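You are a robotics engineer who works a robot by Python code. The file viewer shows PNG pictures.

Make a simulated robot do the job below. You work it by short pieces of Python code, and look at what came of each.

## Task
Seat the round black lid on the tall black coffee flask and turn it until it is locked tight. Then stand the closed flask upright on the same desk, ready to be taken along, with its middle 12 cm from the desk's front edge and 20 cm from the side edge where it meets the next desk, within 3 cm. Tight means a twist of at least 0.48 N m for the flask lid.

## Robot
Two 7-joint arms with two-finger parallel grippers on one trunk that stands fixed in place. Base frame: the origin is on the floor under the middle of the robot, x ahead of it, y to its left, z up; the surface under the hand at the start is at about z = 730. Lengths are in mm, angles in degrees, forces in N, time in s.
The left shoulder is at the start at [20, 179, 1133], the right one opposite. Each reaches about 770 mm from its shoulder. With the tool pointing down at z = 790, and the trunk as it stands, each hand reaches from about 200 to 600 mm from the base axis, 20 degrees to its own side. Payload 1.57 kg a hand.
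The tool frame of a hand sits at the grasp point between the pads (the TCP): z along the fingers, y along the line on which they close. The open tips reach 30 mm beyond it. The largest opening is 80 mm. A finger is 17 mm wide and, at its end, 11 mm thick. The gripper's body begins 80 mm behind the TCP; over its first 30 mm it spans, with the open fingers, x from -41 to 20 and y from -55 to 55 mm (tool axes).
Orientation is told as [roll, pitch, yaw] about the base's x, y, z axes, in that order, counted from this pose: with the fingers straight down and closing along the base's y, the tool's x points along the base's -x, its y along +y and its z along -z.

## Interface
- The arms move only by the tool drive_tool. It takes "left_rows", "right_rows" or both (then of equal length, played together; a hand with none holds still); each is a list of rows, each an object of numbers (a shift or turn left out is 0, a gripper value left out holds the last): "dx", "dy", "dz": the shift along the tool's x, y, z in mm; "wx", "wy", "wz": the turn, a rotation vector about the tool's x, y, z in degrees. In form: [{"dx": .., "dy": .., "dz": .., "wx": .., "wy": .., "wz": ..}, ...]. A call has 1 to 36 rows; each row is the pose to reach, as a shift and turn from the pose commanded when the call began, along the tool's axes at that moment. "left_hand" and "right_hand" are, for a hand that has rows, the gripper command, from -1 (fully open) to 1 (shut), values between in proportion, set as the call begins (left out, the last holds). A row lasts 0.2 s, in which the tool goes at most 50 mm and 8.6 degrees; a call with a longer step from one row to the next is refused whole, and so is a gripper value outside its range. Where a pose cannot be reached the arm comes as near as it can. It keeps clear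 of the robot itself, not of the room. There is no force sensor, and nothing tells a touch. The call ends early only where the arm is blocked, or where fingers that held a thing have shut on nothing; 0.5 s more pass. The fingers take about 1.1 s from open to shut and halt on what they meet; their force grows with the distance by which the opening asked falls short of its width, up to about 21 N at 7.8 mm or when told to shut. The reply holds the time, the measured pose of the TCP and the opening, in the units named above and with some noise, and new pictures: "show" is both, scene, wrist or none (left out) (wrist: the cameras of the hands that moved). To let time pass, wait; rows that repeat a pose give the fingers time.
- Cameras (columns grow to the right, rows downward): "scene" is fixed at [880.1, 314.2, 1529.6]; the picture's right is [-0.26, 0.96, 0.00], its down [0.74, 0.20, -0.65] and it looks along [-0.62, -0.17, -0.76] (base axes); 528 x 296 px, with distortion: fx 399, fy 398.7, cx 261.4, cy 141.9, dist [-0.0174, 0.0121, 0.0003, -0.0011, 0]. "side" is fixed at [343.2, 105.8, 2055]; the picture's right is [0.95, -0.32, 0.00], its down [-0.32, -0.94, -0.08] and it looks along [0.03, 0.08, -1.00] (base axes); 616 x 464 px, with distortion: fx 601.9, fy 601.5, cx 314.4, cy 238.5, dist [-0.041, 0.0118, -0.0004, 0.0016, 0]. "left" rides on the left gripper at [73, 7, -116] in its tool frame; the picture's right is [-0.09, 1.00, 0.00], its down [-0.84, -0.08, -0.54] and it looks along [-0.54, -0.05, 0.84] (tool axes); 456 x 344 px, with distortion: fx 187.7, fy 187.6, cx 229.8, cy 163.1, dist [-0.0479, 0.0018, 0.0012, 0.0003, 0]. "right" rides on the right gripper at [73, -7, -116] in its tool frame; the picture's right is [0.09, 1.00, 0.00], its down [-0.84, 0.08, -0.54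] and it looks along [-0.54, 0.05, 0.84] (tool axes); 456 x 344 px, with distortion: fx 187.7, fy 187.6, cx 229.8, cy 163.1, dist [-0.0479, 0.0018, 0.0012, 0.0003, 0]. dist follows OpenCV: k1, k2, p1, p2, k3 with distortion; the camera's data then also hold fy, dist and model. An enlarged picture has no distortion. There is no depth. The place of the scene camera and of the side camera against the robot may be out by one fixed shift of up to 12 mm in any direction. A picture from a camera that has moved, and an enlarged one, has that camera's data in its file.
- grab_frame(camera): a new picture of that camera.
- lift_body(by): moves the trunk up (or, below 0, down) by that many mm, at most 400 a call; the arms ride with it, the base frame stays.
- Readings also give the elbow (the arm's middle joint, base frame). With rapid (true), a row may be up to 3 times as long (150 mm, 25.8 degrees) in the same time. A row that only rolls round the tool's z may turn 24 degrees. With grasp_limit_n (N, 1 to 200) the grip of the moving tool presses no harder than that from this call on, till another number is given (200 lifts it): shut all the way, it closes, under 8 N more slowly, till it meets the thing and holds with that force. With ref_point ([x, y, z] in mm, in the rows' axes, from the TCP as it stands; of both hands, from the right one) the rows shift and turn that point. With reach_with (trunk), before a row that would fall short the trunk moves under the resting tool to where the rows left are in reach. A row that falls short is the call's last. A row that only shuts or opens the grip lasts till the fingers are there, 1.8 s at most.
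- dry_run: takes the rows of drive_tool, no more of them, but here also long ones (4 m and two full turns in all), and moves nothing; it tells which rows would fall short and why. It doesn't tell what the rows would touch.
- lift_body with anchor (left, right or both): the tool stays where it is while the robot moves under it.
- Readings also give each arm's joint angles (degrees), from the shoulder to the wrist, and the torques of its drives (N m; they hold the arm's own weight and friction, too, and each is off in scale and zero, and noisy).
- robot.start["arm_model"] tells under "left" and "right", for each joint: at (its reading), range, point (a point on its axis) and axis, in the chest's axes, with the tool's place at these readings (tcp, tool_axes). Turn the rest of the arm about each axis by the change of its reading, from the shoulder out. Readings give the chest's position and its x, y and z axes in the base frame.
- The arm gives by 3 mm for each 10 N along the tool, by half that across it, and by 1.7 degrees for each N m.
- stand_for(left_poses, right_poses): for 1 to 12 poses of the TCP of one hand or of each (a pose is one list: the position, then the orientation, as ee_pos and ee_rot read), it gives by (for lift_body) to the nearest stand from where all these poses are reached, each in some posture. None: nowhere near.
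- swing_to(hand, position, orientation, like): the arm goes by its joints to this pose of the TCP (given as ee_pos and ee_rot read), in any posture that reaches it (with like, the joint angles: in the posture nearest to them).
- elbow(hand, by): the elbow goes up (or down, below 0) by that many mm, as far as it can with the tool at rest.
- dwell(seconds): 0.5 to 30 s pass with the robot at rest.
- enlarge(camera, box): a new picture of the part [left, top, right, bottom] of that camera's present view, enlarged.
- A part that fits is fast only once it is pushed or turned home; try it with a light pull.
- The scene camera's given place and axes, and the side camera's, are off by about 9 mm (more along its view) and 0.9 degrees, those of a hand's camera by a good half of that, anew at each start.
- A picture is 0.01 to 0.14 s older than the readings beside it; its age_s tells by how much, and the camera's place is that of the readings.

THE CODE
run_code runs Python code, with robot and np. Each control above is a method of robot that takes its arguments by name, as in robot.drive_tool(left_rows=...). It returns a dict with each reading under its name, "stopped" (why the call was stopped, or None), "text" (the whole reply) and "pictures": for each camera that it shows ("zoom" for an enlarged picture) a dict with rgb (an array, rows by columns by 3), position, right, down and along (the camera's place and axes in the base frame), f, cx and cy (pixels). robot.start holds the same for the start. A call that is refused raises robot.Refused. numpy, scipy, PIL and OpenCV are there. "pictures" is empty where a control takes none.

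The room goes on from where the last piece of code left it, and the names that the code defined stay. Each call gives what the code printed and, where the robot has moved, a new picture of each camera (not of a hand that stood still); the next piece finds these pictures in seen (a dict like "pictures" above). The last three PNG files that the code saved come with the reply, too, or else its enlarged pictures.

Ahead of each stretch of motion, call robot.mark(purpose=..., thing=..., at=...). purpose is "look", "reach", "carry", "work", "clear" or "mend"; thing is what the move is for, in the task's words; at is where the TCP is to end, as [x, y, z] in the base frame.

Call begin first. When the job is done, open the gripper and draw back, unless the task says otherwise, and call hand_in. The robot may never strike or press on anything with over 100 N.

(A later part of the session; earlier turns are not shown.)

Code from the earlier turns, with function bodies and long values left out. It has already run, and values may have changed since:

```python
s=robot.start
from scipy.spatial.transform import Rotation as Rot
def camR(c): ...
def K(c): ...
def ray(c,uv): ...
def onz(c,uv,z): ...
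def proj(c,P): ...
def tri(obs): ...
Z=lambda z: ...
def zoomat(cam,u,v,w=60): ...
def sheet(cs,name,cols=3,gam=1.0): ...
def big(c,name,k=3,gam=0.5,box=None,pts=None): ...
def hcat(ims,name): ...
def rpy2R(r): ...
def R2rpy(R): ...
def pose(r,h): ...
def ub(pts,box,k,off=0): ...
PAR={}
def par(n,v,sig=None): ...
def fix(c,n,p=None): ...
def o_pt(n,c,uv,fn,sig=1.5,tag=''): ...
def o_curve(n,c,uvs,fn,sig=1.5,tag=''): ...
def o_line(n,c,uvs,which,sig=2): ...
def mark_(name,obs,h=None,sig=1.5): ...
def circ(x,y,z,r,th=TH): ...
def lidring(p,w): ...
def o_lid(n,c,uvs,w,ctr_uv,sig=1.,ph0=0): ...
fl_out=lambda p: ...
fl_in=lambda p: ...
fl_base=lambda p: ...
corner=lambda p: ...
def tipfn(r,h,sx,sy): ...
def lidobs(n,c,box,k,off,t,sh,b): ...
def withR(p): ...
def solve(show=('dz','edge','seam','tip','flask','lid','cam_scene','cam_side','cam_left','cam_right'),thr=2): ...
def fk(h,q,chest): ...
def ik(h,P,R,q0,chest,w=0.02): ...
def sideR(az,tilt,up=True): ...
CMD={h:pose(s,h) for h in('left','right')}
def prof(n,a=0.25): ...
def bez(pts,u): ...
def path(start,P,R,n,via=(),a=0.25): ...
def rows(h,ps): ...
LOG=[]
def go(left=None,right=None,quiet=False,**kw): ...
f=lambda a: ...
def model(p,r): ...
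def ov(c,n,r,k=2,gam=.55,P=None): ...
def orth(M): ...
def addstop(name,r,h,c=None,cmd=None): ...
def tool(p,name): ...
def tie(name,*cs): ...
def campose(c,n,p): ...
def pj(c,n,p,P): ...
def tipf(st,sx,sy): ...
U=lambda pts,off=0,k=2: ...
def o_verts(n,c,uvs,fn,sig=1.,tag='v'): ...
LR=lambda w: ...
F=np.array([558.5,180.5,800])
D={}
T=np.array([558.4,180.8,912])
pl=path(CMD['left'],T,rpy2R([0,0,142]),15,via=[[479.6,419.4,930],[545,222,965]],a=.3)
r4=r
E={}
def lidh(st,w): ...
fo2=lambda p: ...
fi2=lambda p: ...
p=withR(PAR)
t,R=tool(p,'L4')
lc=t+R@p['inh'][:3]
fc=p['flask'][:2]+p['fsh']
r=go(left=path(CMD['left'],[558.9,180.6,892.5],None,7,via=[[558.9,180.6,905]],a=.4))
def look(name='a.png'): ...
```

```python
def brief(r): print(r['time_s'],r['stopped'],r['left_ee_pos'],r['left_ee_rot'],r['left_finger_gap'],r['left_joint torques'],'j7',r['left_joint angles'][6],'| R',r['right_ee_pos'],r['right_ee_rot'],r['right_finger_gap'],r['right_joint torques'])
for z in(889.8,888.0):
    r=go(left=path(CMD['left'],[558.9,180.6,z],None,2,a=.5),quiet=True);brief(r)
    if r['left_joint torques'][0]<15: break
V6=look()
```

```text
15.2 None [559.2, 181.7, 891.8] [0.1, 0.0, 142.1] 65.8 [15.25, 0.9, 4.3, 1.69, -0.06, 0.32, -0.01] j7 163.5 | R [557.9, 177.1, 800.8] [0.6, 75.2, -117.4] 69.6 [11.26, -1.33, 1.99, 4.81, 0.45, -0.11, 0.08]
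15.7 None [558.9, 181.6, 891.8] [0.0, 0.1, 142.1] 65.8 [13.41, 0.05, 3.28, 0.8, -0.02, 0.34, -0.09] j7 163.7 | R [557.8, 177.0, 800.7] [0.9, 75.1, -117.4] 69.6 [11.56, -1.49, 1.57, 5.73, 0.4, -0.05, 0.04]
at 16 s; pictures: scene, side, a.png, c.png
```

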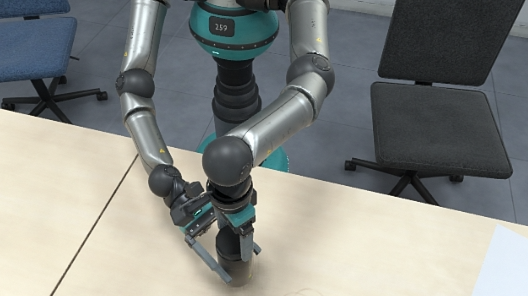

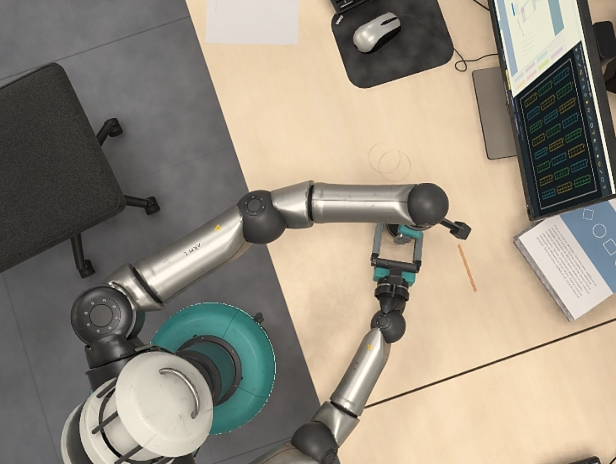

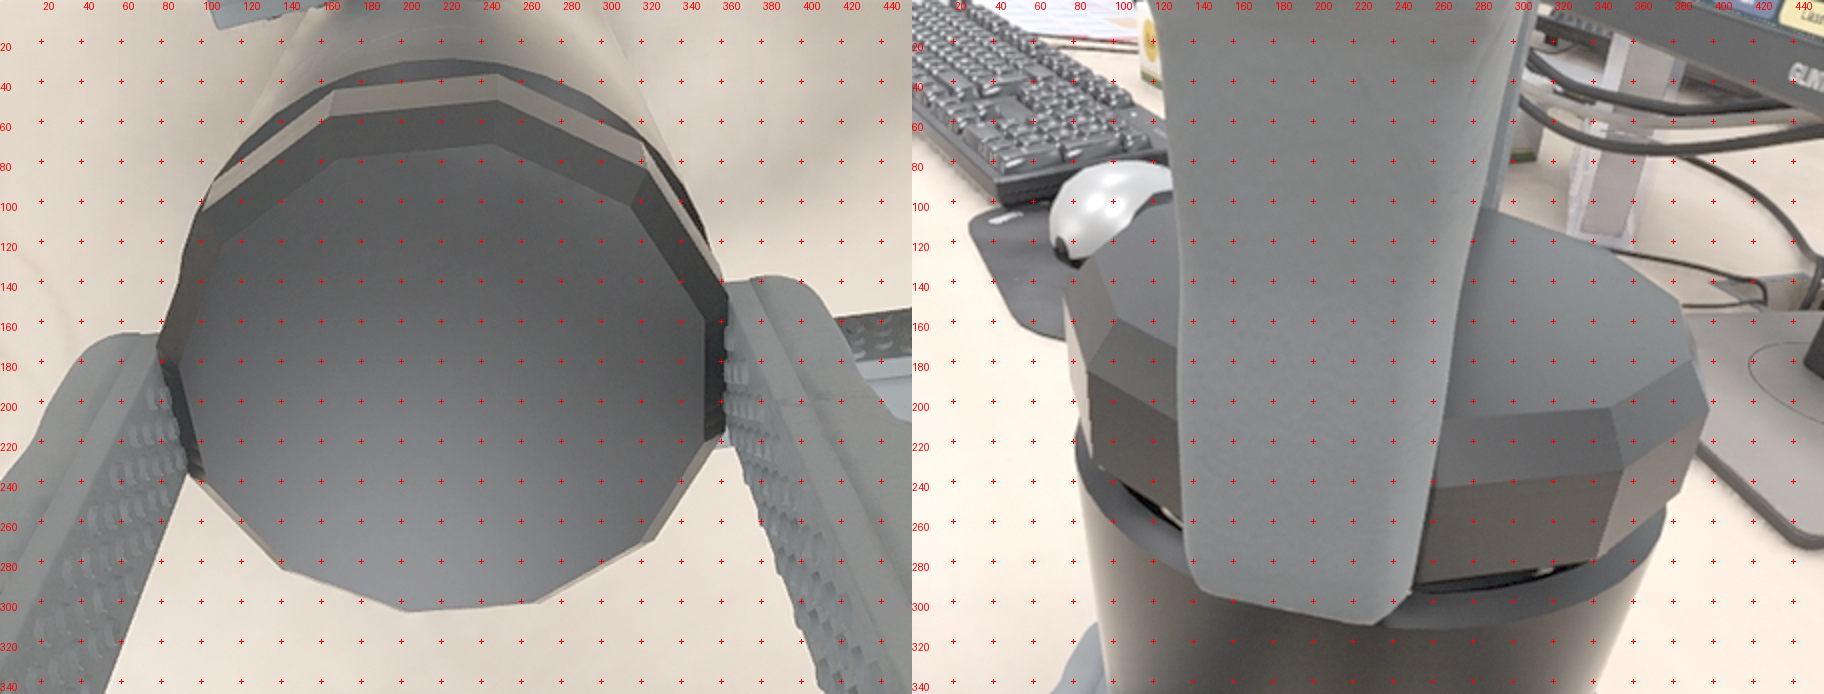

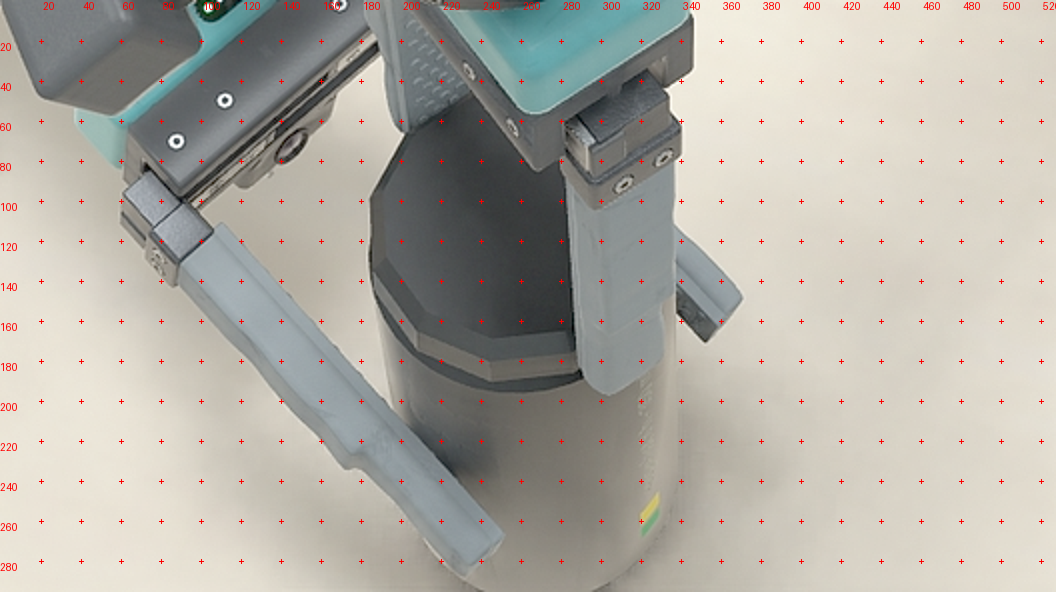

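```python
robot.mark(purpose='work',thing='round black lid: screw it tight on the flask',at=[558.9,180.6,887])
OFF=np.array([0.96,0,0])
def turn(deg,dz,n,a=.12):
    p0,Rs=CMD['left'];rw=[]
    for u in prof(n,a):
        Rz=Rot.from_euler('z',deg*u,degrees=True).as_matrix();d=OFF-Rz@OFF+[0,0,dz*u]
        rw.append(dict(dx=float(d[0]),dy=float(d[1]),dz=float(d[2]),wz=float(deg*u)))
    r=robot.drive_tool(left_rows=rw);LOG.append(r)
    CMD['left']=(p0+Rs@d,Rs@Rz) if not r['stopped'] else pose(r,'left')
    brief(r);print('   cmd',CMD['left'][0],R2rpy(CMD['left'][1]))
    if r['stopped']: print(r['text'])
    return r
r=turn(220,1.2,30)
V7=look()
```

```text
21.9 None [558.6, 179.8, 888.5] [0.1, 0.1, -77.5] 65.8 [13.03, -0.57, 3.25, 0.73, 0.01, 0.19, -0.11] j7 -54.9 | R [557.8, 177.0, 800.8] [0.8, 75.0, -117.4] 69.6 [11.78, -1.53, 2.47, 5.57, 0.47, -0.17, -0.08]
   cmd [559.86 179.07 886.8 ] [  0.   0. -78.]
at 22 s; pictures: scene, left, side, a.png, c.png
```

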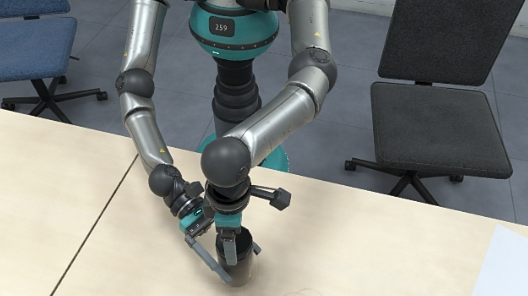

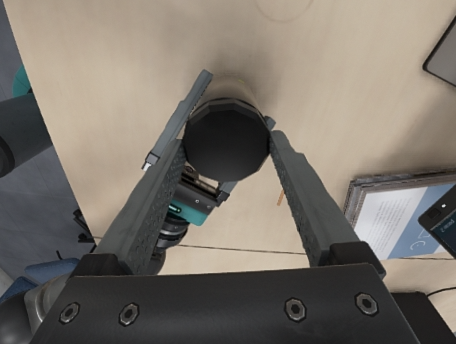

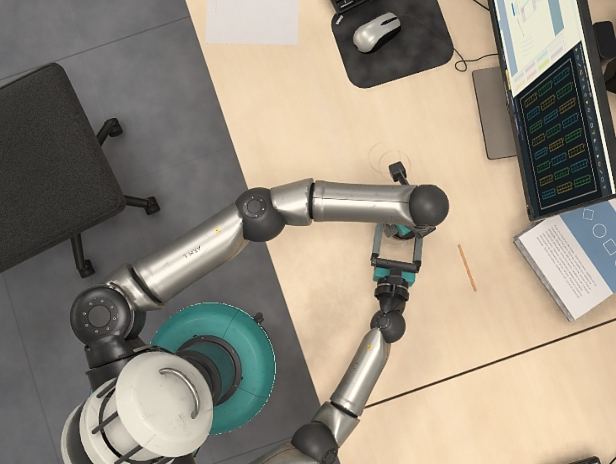

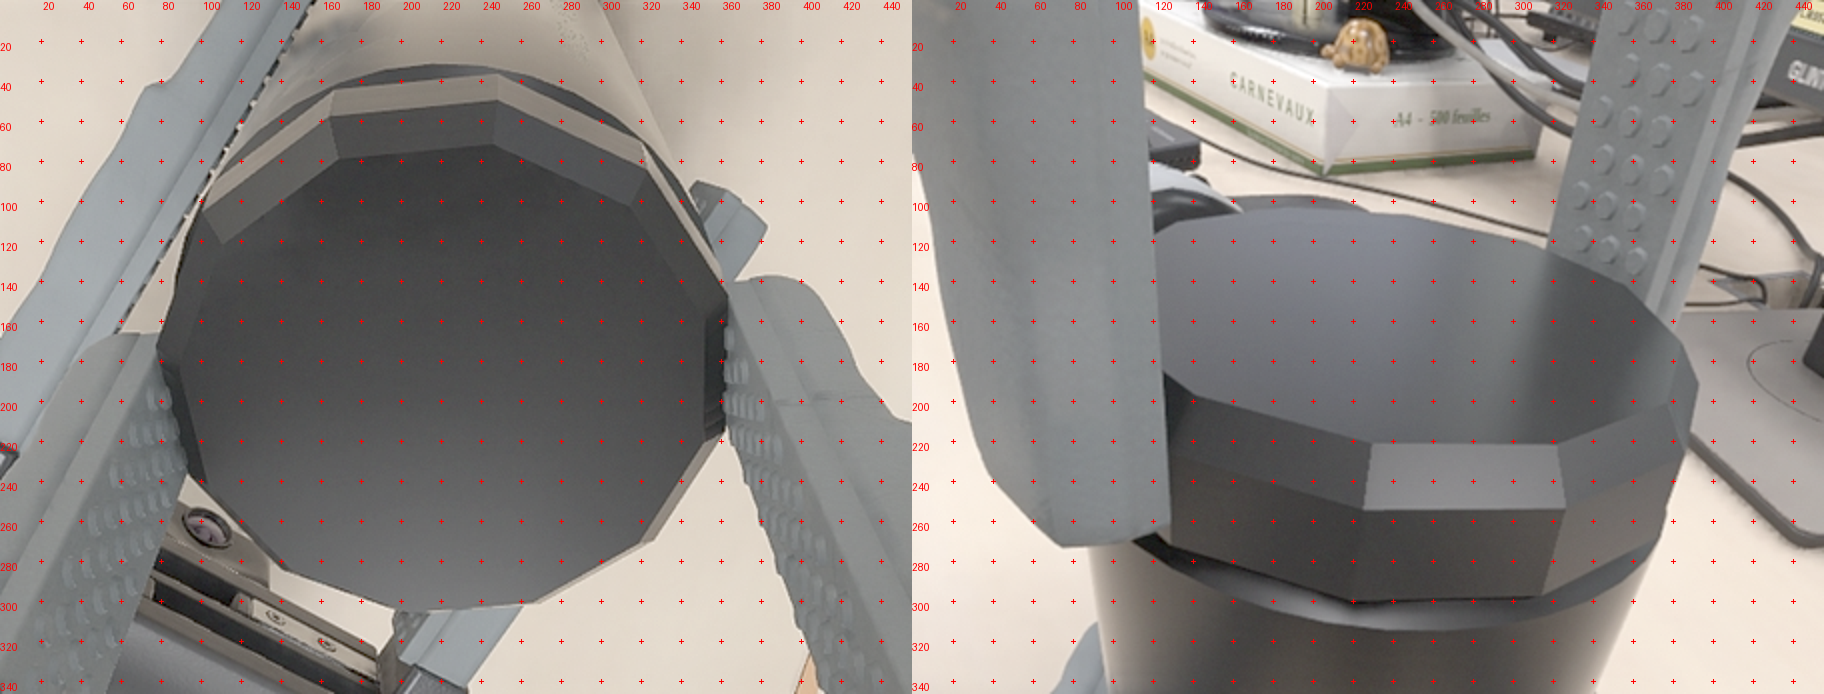

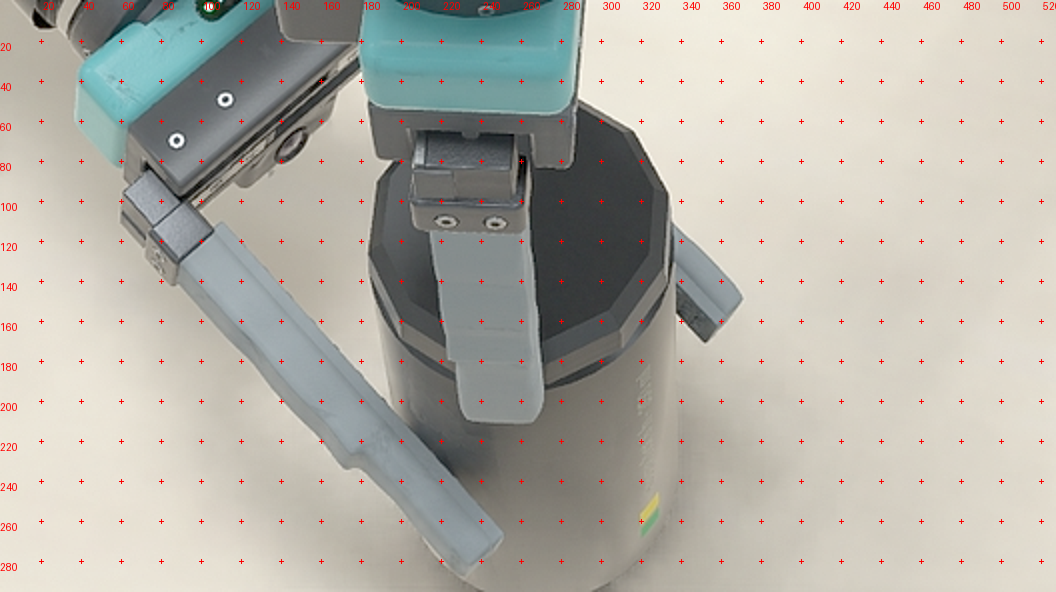

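```python
tot=220
step=40
while tot+step<=328:
    r=turn(step,step*0.006,max(2,int(np.ceil(step/6))),a=.2);tot+=step
    tq=-r['left_joint torques'][6];lag=(r['left_ee_rot'][2]-R2rpy(CMD['left'][1])[2]+180)%360-180
    print('   total',tot,'twist',tq,'lag',lag)
    if r['stopped'] or tq>0.4 or lag>1.6: break
    step=20 if tq<0.22 else 10
V8=look()
```

```text
23.6 None [558.3, 179.3, 888.2] [-0.1, 0.0, -116.8] 65.8 [14.3, -0.65, 3.52, 1.07, 0.03, 0.01, -0.65] j7 -94.0 | R [558.4, 177.4, 800.7] [-0.1, 75.2, -118.8] 69.5 [11.43, -0.31, 2.01, 4.72, 0.08, -0.3, -0.02]
   cmd [559.21 179.16 886.56] [   0.    0. -118.]
   total 260 twist 0.65 lag 1.1999999999999886
at 24 s; pictures: scene, left, side, a.png, c.png
```

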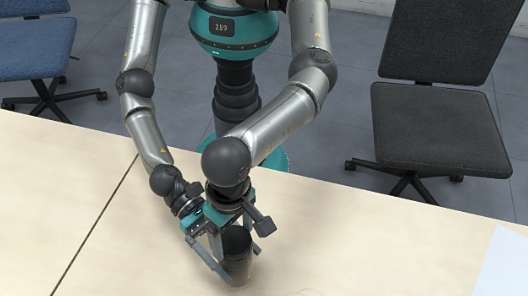

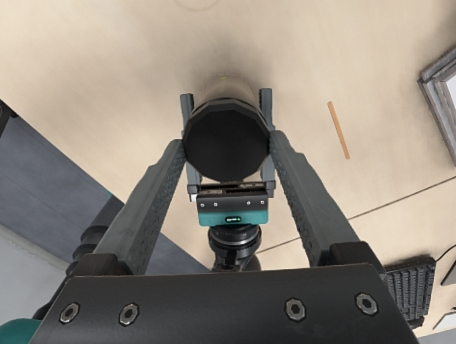

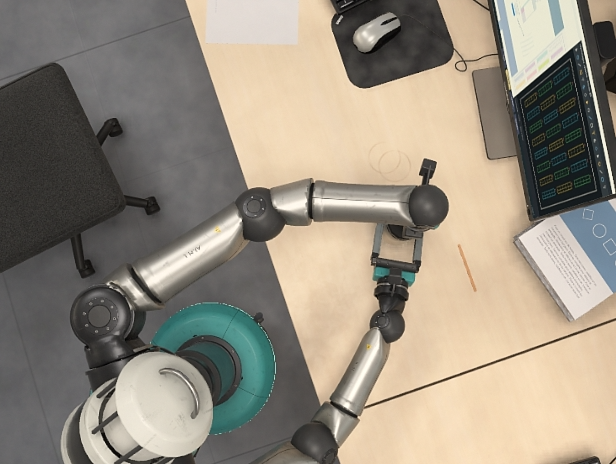

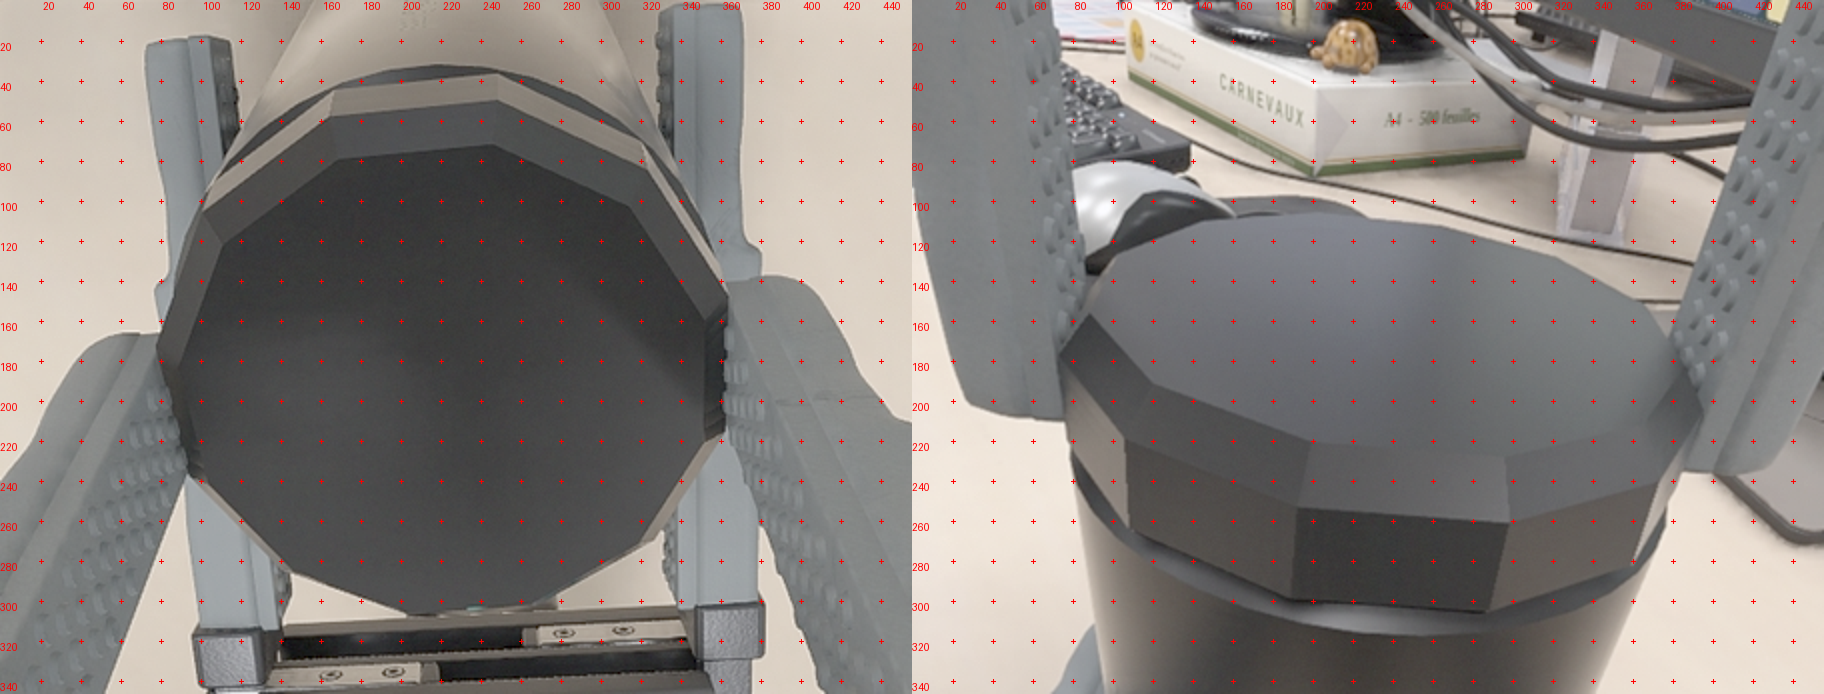

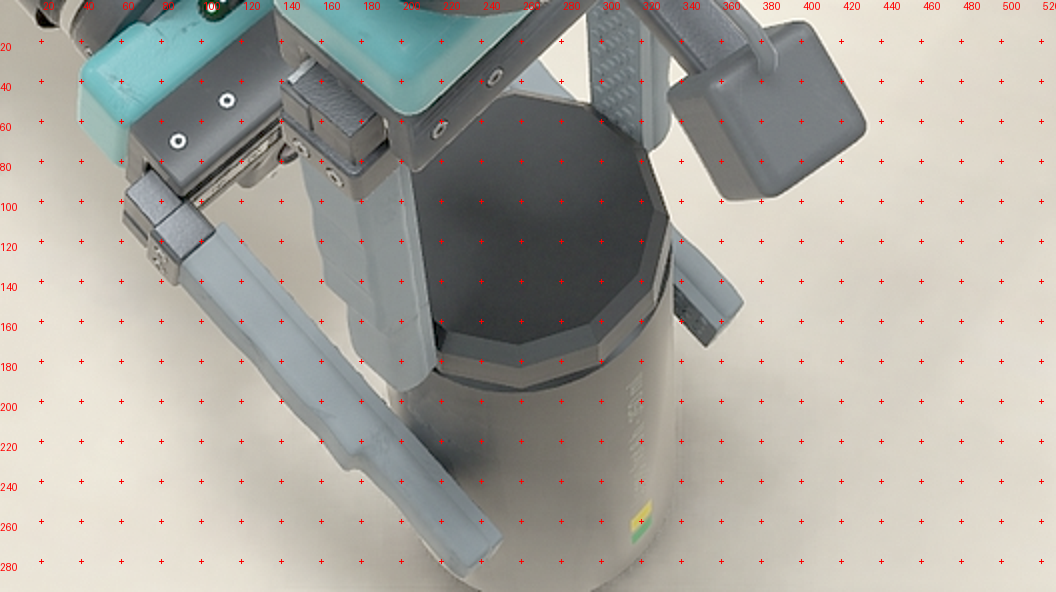

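```python
lab0=zoomat('scene',240,268,88);labl0=zoomat('left',225,85,76)
r=turn(8,1.5,4,a=.3)
lab1=zoomat('scene',240,268,88);labl1=zoomat('left',225,85,76)
hcat([big(lab0,None,3,.7,box=(100,20,380,290)),big(lab1,None,3,.7,box=(100,20,380,290))],'a.png')
hcat([big(labl0,None,2,.7),big(labl1,None,2,.7)],'b.png')
```

```text
24.7 None [558.8, 179.4, 888.1] [0.1, 0.1, -125.3] 65.8 [13.46, 0.06, 3.08, 1.05, 0.11, -0.19, -0.33] j7 -102.7 | R [559.2, 178.0, 800.3] [0.0, 75.2, -118.5] 68.8 [12.36, -0.82, 2.29, 4.73, 0.23, -0.17, -0.17]
   cmd [559.09 179.23 885.06] [   0.    0. -126.]
at 25 s; pictures: scene, left, side, a.png, b.png
```

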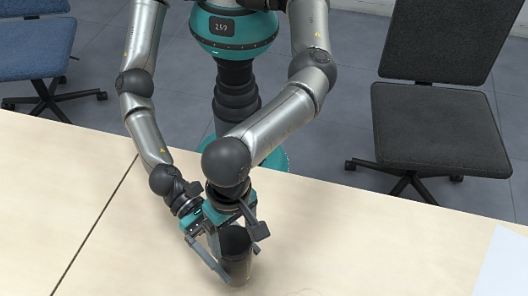

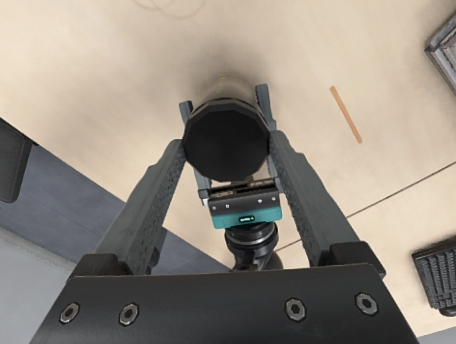

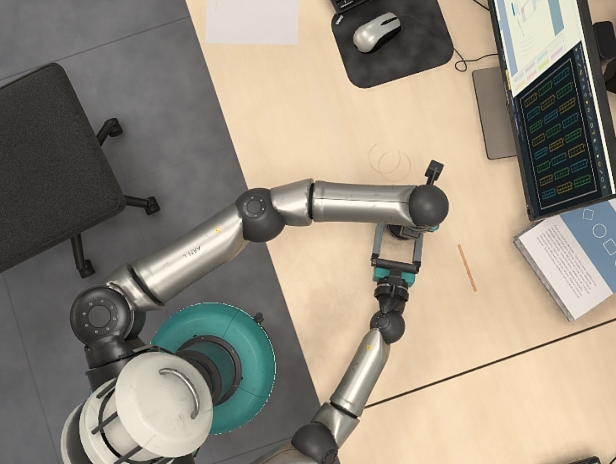

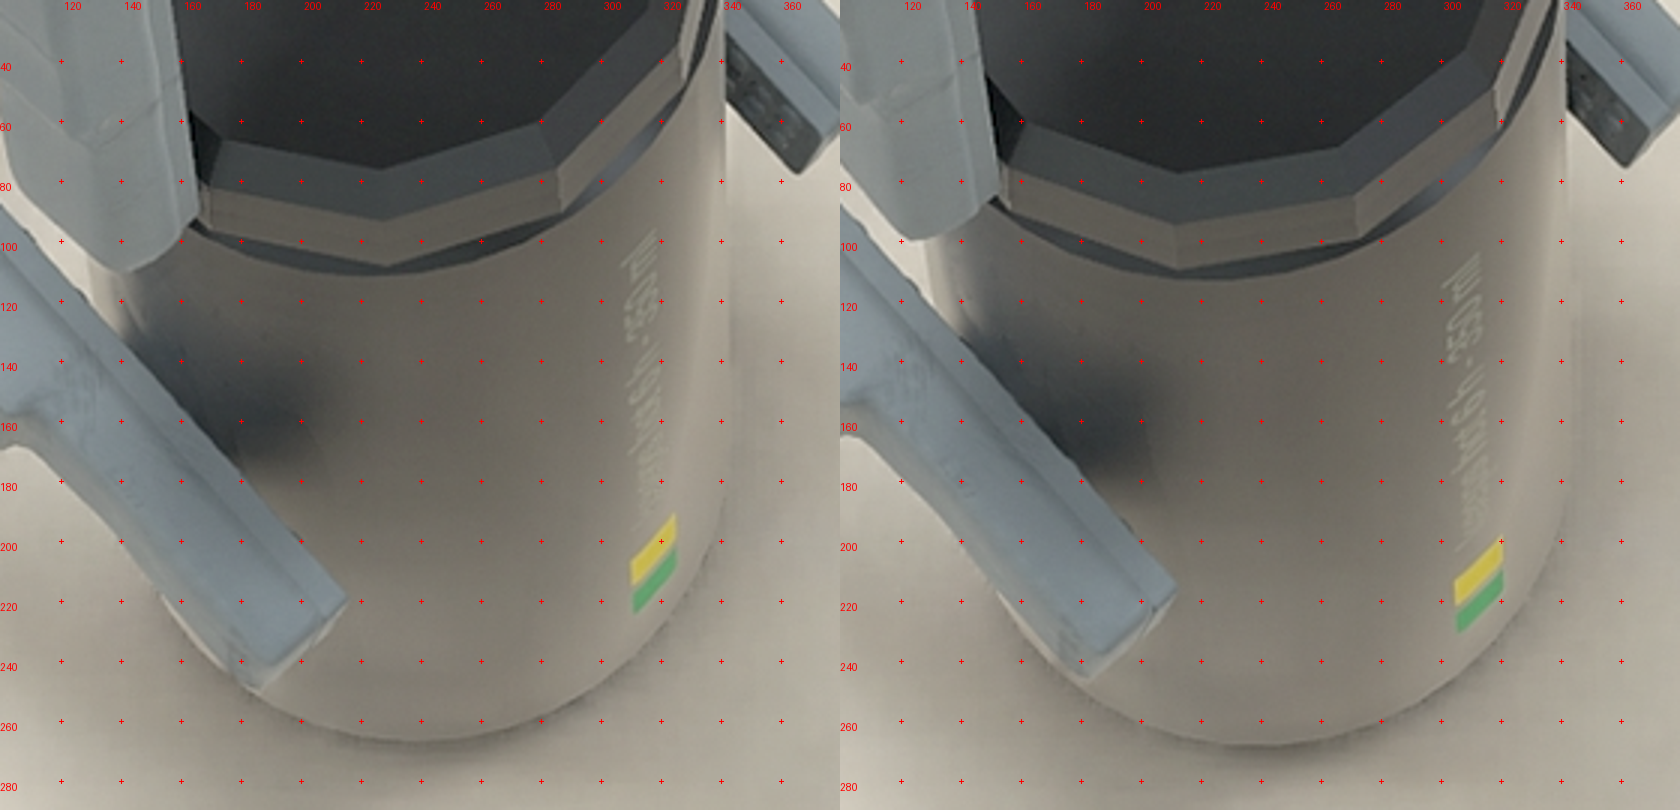

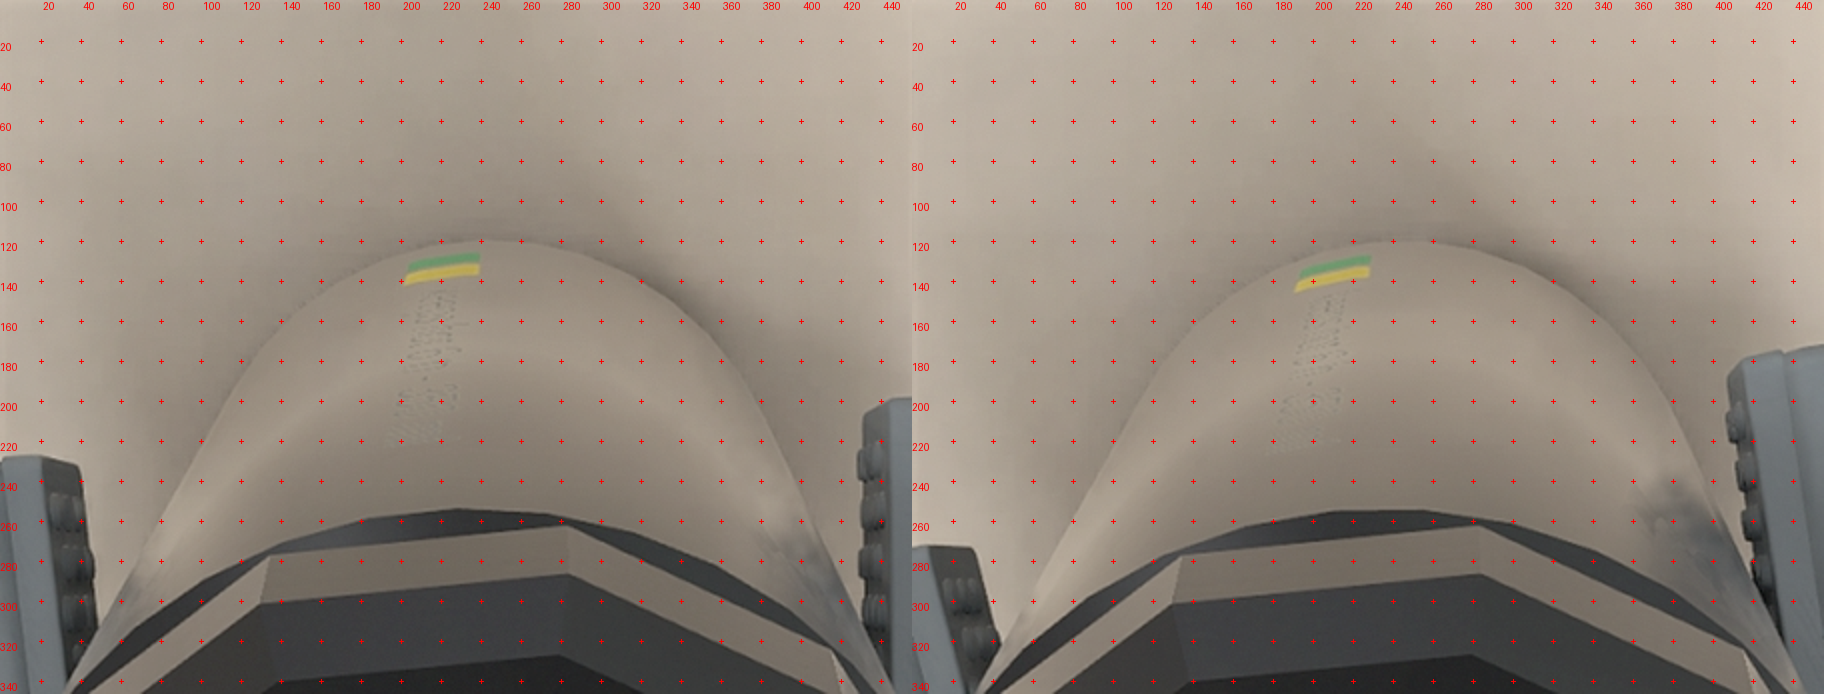

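```python
def labpos(c):
    a=c['rgb'].astype(float);m=((a[...,1]-a[...,0])>12)&((a[...,1]-a[...,2])>20)
    y,x=np.nonzero(m);return np.array([x.mean(),y.mean()])
print(labpos(labl0),labpos(labl1),labpos(lab0),labpos(lab1))
for i in range(3):
    r=turn(3,0,2,a=.5)
    print('   label in left cam',labpos(zoomat('left',225,85,76)),'scene',labpos(zoomat('scene',240,268,88)))
    if r['stopped'] or -r['left_joint torques'][6]>0.72: break
```

```text
[222.14 129.78] [210.92 132.25] [317.7 213.6] [312.91 220.55]
25.5 None [558.0, 179.9, 889.1] [0.1, 0.0, -128.3] 65.8 [13.24, 0.73, 3.48, 0.65, -0.09, -0.13, -0.46] j7 -105.3 | R [557.4, 177.2, 799.8] [0.5, 75.2, -118.1] 68.2 [12.32, -0.04, 2.65, 4.84, 0.16, -0.46, 0.0]
   cmd [559.05 179.26 885.06] [   0.    0. -129.]
   label in left cam [211.46 131.99] scene [307.11 222.4 ]
26.1 None [558.4, 179.9, 889.0] [0.0, 0.1, -130.3] 65.8 [12.38, -0.85, 3.22, 1.03, 0.22, -0.18, -0.84] j7 -107.6 | R [557.9, 177.5, 799.7] [0.2, 75.4, -118.9] 68.2 [12.54, 0.48, 2.03, 4.7, 0.01, -0.19, -0.18]
   cmd [559.01 179.3  885.06] [   0.    0. -132.]
   label in left cam [207.9 132.9] scene [306.51 224.45]
at 26 s; pictures: scene, left, side, 111_zoom.png, 113_zoom.png, 114_zoom.png
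```

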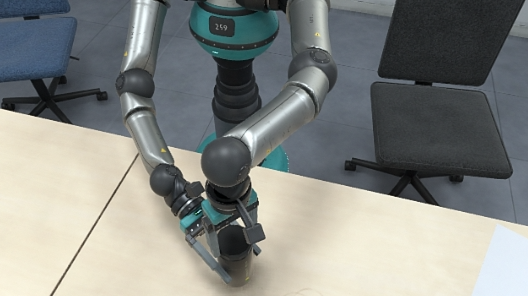

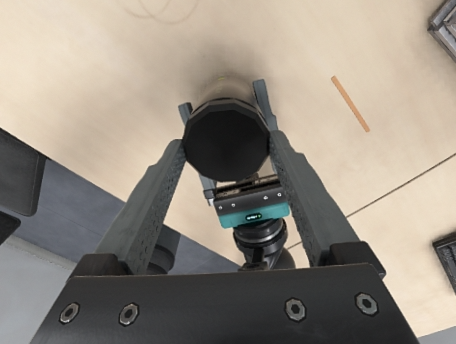

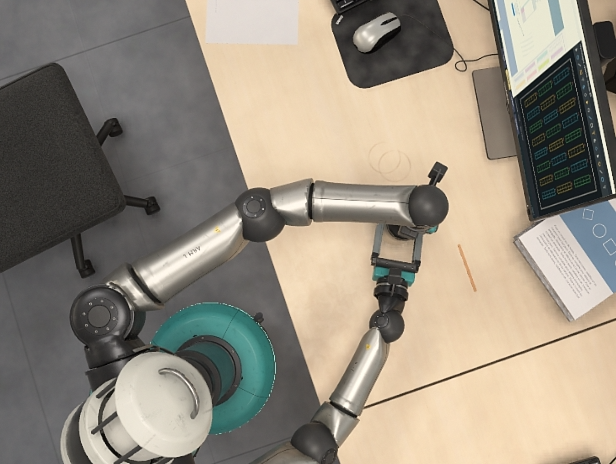

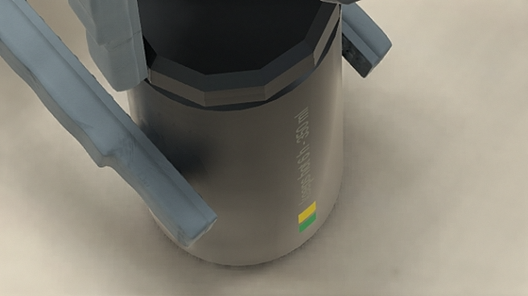

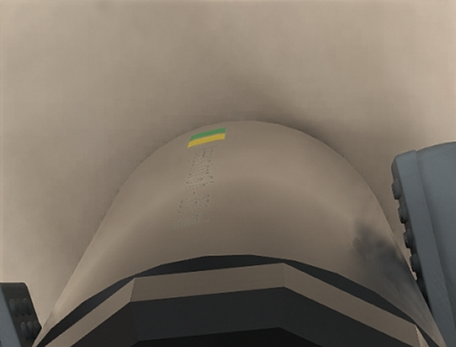

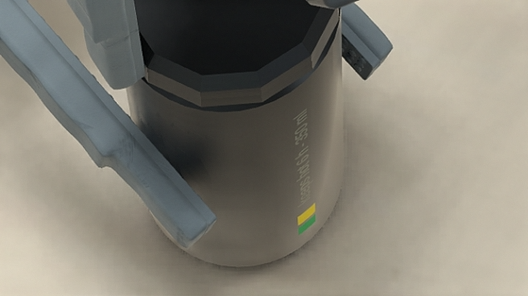

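```python
robot.mark(purpose='clear',thing='round black lid',at=[490,320,960])
p0,Rs=CMD['left']
a=path(CMD['left'],p0+[0,0,4.5],rpy2R([0,0,-130.6]),3,a=.2)
b=path(a[-1],[490,320,960],None,10,via=[[p0[0],p0[1],955],[545,205,960]],a=.35)
print(robot.dry_run(left_rows=rows('left',a+b))['text'])
r=go(left=a+b,left_hand=-1);r9=r
H={'sf':zoomat('side',400,225,100),'cf':zoomat('scene',235,252,130),'rf':zoomat('right',235,130,260)}
hcat([ov(H['sf'],'side',r,1),ov(H['cf'],'scene',r)],'c.png');hcat([ov(H['rf'],'right',r)],'a.png')
```

```text
every row is in reach
time_s: 29.1
left_ee_pos: [488.1, 320.9, 960.4]
left_ee_rot: [0.0, 0.0, -130.7]
left_finger_gap: 79.7
left_joint angles: [93.0, 47.4, -73.8, 66.6, 84.4, -107.8, -112.0]
left_joint torques: [13.82, -0.8, 5.23, 0.43, 0.02, -0.05, -0.02]
left_elbow: [235.1, 374.4, 1091.2]
right_ee_pos: [557.9, 177.1, 799.7]
right_ee_rot: [0.4, 75.1, -117.7]
right_finger_gap: 68.2
right_joint angles: [50.0, 2.2, -59.0, 53.9, -77.7, 22.1, -63.6]
right_joint torques: [11.81, -0.3, 1.95, 5.17, 0.34, -0.24, 0.05]
right_elbow: [251.2, -166.4, 894.4]
left joints allow a turn about the tool's z of: [60.0, -280.0]
trunk travel left (down, up): [-126.0, 444.0]
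chest position: [-0.3, 1.3, 1071.8]
chest axes: [[1.0, 0.0, -0.0001], [0.0, 1.0, 0.0], [0.0001, 0.0, 1.0]]
at 29 s; pictures: scene, left, side, c.png, a.png
```

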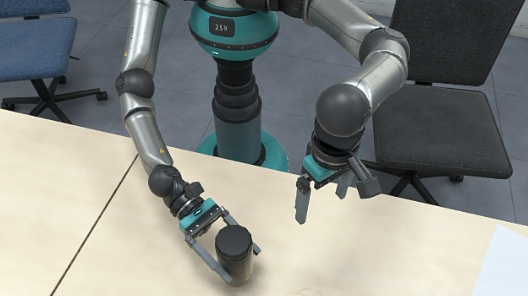

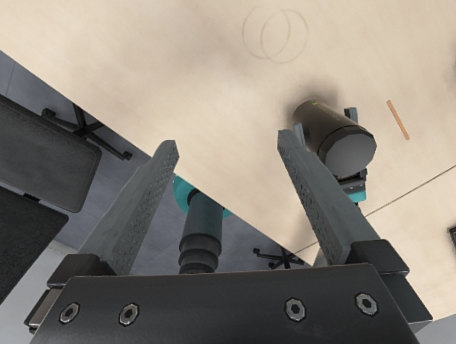

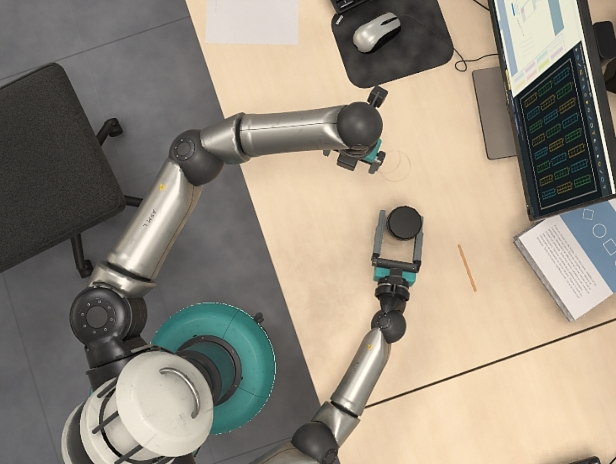

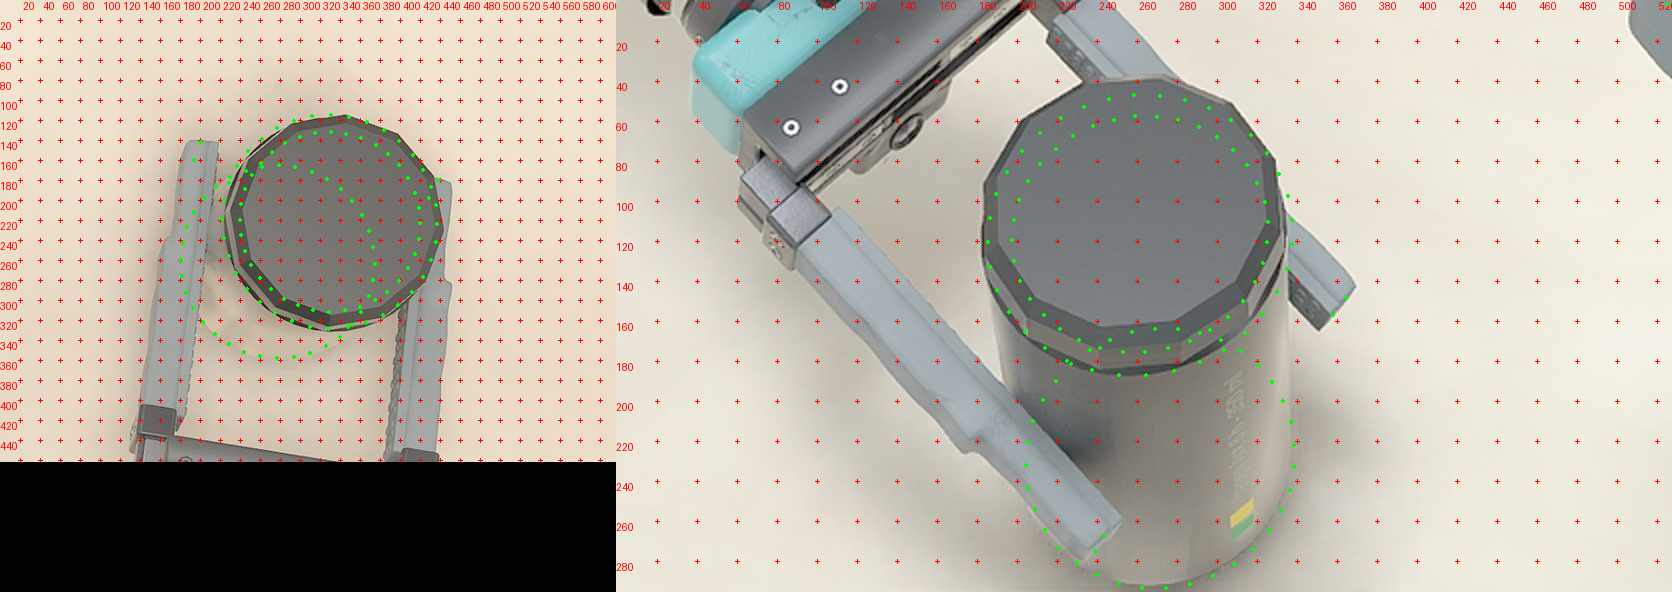

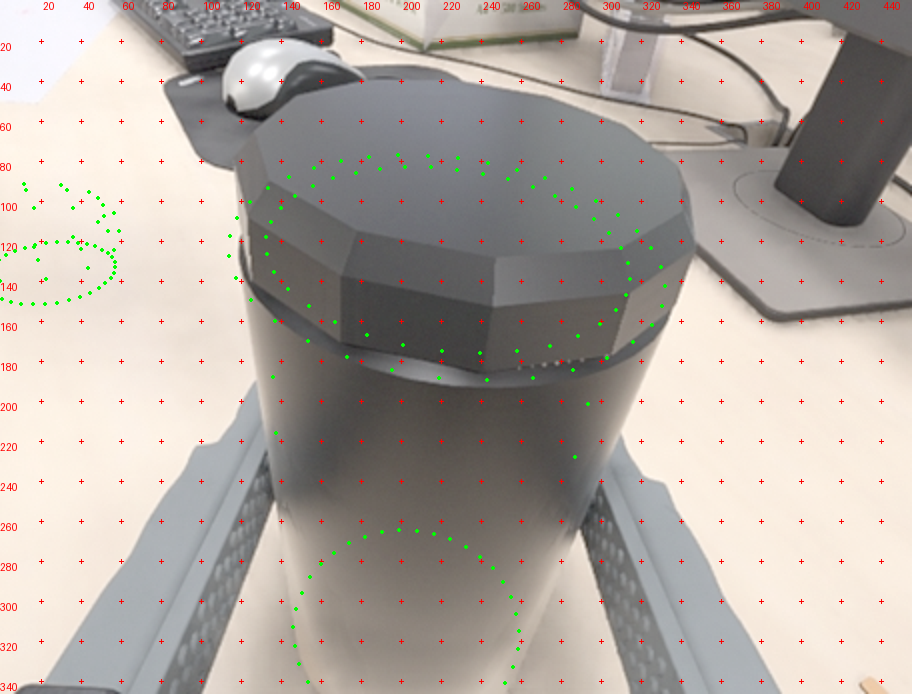

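```python
RG=sideR(72,15)
Gc=np.array([400.6,40.5,799.6]);Gt=Gc-2.5*RG[:,2]
p0=CMD['right'][0]
pr=path(CMD['right'],Gt,RG,18,via=[p0+[0,0,38],p0*.5+Gt*.5+[0,0,32],Gt+[0,0,30],Gt+[0,0,14]],a=.3)
back=path(pr[-1],Gt-95*RG[:,2]+[0,0,25],None,8,via=[Gt-65*RG[:,2]],a=.35)
q=np.array(r9['right_joint angles']);chn=np.array(r9['chest position'])
for p_,R_ in (pr+back)[1::2]:
    q,e=ik('right',p_,R_,q,chn);print(p_,q.round(0),fk('right',q,chn)[2][3])
t=robot.dry_run(right_rows=rows('right',pr+back))['text'];print(t)
if t.startswith('every'):
    robot.mark(purpose='carry',thing='closed coffee flask',at=[float(x) for x in Gt])
    r=go(right=pr);r10=r
    def goalpts(): return np.vstack([circ(400.6,40.5,730,34.7)[::6],circ(400.6,40.5,865.5,34.5)[::6]])
    u=proj(fix(s['pictures']['side'],'side'),[400,40,800])[0];v=proj(fix(s['pictures']['scene'],'scene'),[400,40,800])[0]
    J={'sf':zoomat('side',*u,100),'cf':zoomat('scene',*v,140),'rf':zoomat('right',235,130,260)}
    hcat([ov(J['sf'],'side',r,1,P=goalpts()),ov(J['cf'],'scene',r,P=goalpts())],'c.png');hcat([ov(J['rf'],'right',r,P=goalpts())],'a.png')
```

```text
[556.48 177.36 805.98] [ 51.   4. -60.  56. -79.  22. -60.] [ 254.69 -171.3   897.67]
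[547.58 169.45 817.69] [ 52.   8. -63.  63. -82.  21. -53.] [ 256.58 -191.62  900.67]
[516.99 142.27 827.44] [ 51.  17. -67.  77. -89.  19. -40.] [ 248.18 -240.03  899.96]
[474.4  104.43 829.28] [ 47.  28. -67.  92. -95.  19. -33.] [ 224.43 -292.3   896.91]
[435.87  70.2  825.46] [ 43.  37. -67. 103. -93.  18. -35.] [ 197.08 -332.99  898.38]
[410.54  47.69 817.82] [ 38.  42. -64. 107. -86.  18. -44.] [ 173.63 -354.42  896.49]
[400.98  39.2  808.51] [ 34.  43. -61. 107. -80.  21. -52.] [ 161.07 -358.01  889.69]
[399.87  38.22 802.31] [ 33.  42. -60. 106. -77.  23. -57.] [ 157.78 -355.39  884.67]
[399.85  38.2  800.25] [ 32.  42. -59. 105. -76.  23. -58.] [ 157.09 -354.19  883.03]
[394.73  22.45 805.16] [ 31.  45. -57. 107. -74.  24. -60.] [ 147.7  -366.01  887.9 ]
[383.06 -13.47 821.06] [ 27.  52. -52. 112. -68.  26. -63.] [ 126.03 -392.07  903.24]
[374.15 -40.91 841.16] [ 25.  57. -47. 116. -63.  28. -65.] [ 109.97 -412.03  921.4 ]
[371.5  -49.07 849.83] [ 24.  59. -46. 117. -61.  29. -66.] [ 105.44 -418.23  928.7 ]
every row is in reach
time_s: 32.8
left_ee_pos: [488.6, 320.6, 960.4]
left_ee_rot: [0.0, 0.0, -130.6]
left_finger_gap: 79.7
left_joint angles: [93.1, 47.3, -73.8, 66.5, 84.3, -107.8, -112.0]
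left_joint torques: [13.91, -0.17, 5.15, 1.07, 0.08, -0.01, -0.04]
left_elbow: [238.2, 377.4, 1094.4]
right_ee_pos: [400.2, 38.3, 801.7]
right_ee_rot: [-0.3, 74.9, -108.6]
right_finger_gap: 68.2
right_joint angles: [35.2, 42.9, -63.0, 105.4, -74.2, 20.6, -58.4]
right_joint torques: [8.28, 3.13, 4.36, 5.1, 0.57, -0.68, 0.1]
right_elbow: [164.0, -360.0, 891.9]
right joints allow a turn about the tool's z of: [360.0, -110.0]
trunk travel left (down, up): [-126.0, 444.0]
chest position: [-0.2, 1.3, 1071.8]
chest axes: [[1.0, 0.0, -0.0002], [0.0, 1.0, 0.0], [0.0002, 0.0, 1.0]]
at 33 s; pictures: scene, right, side, c.png, a.png
```

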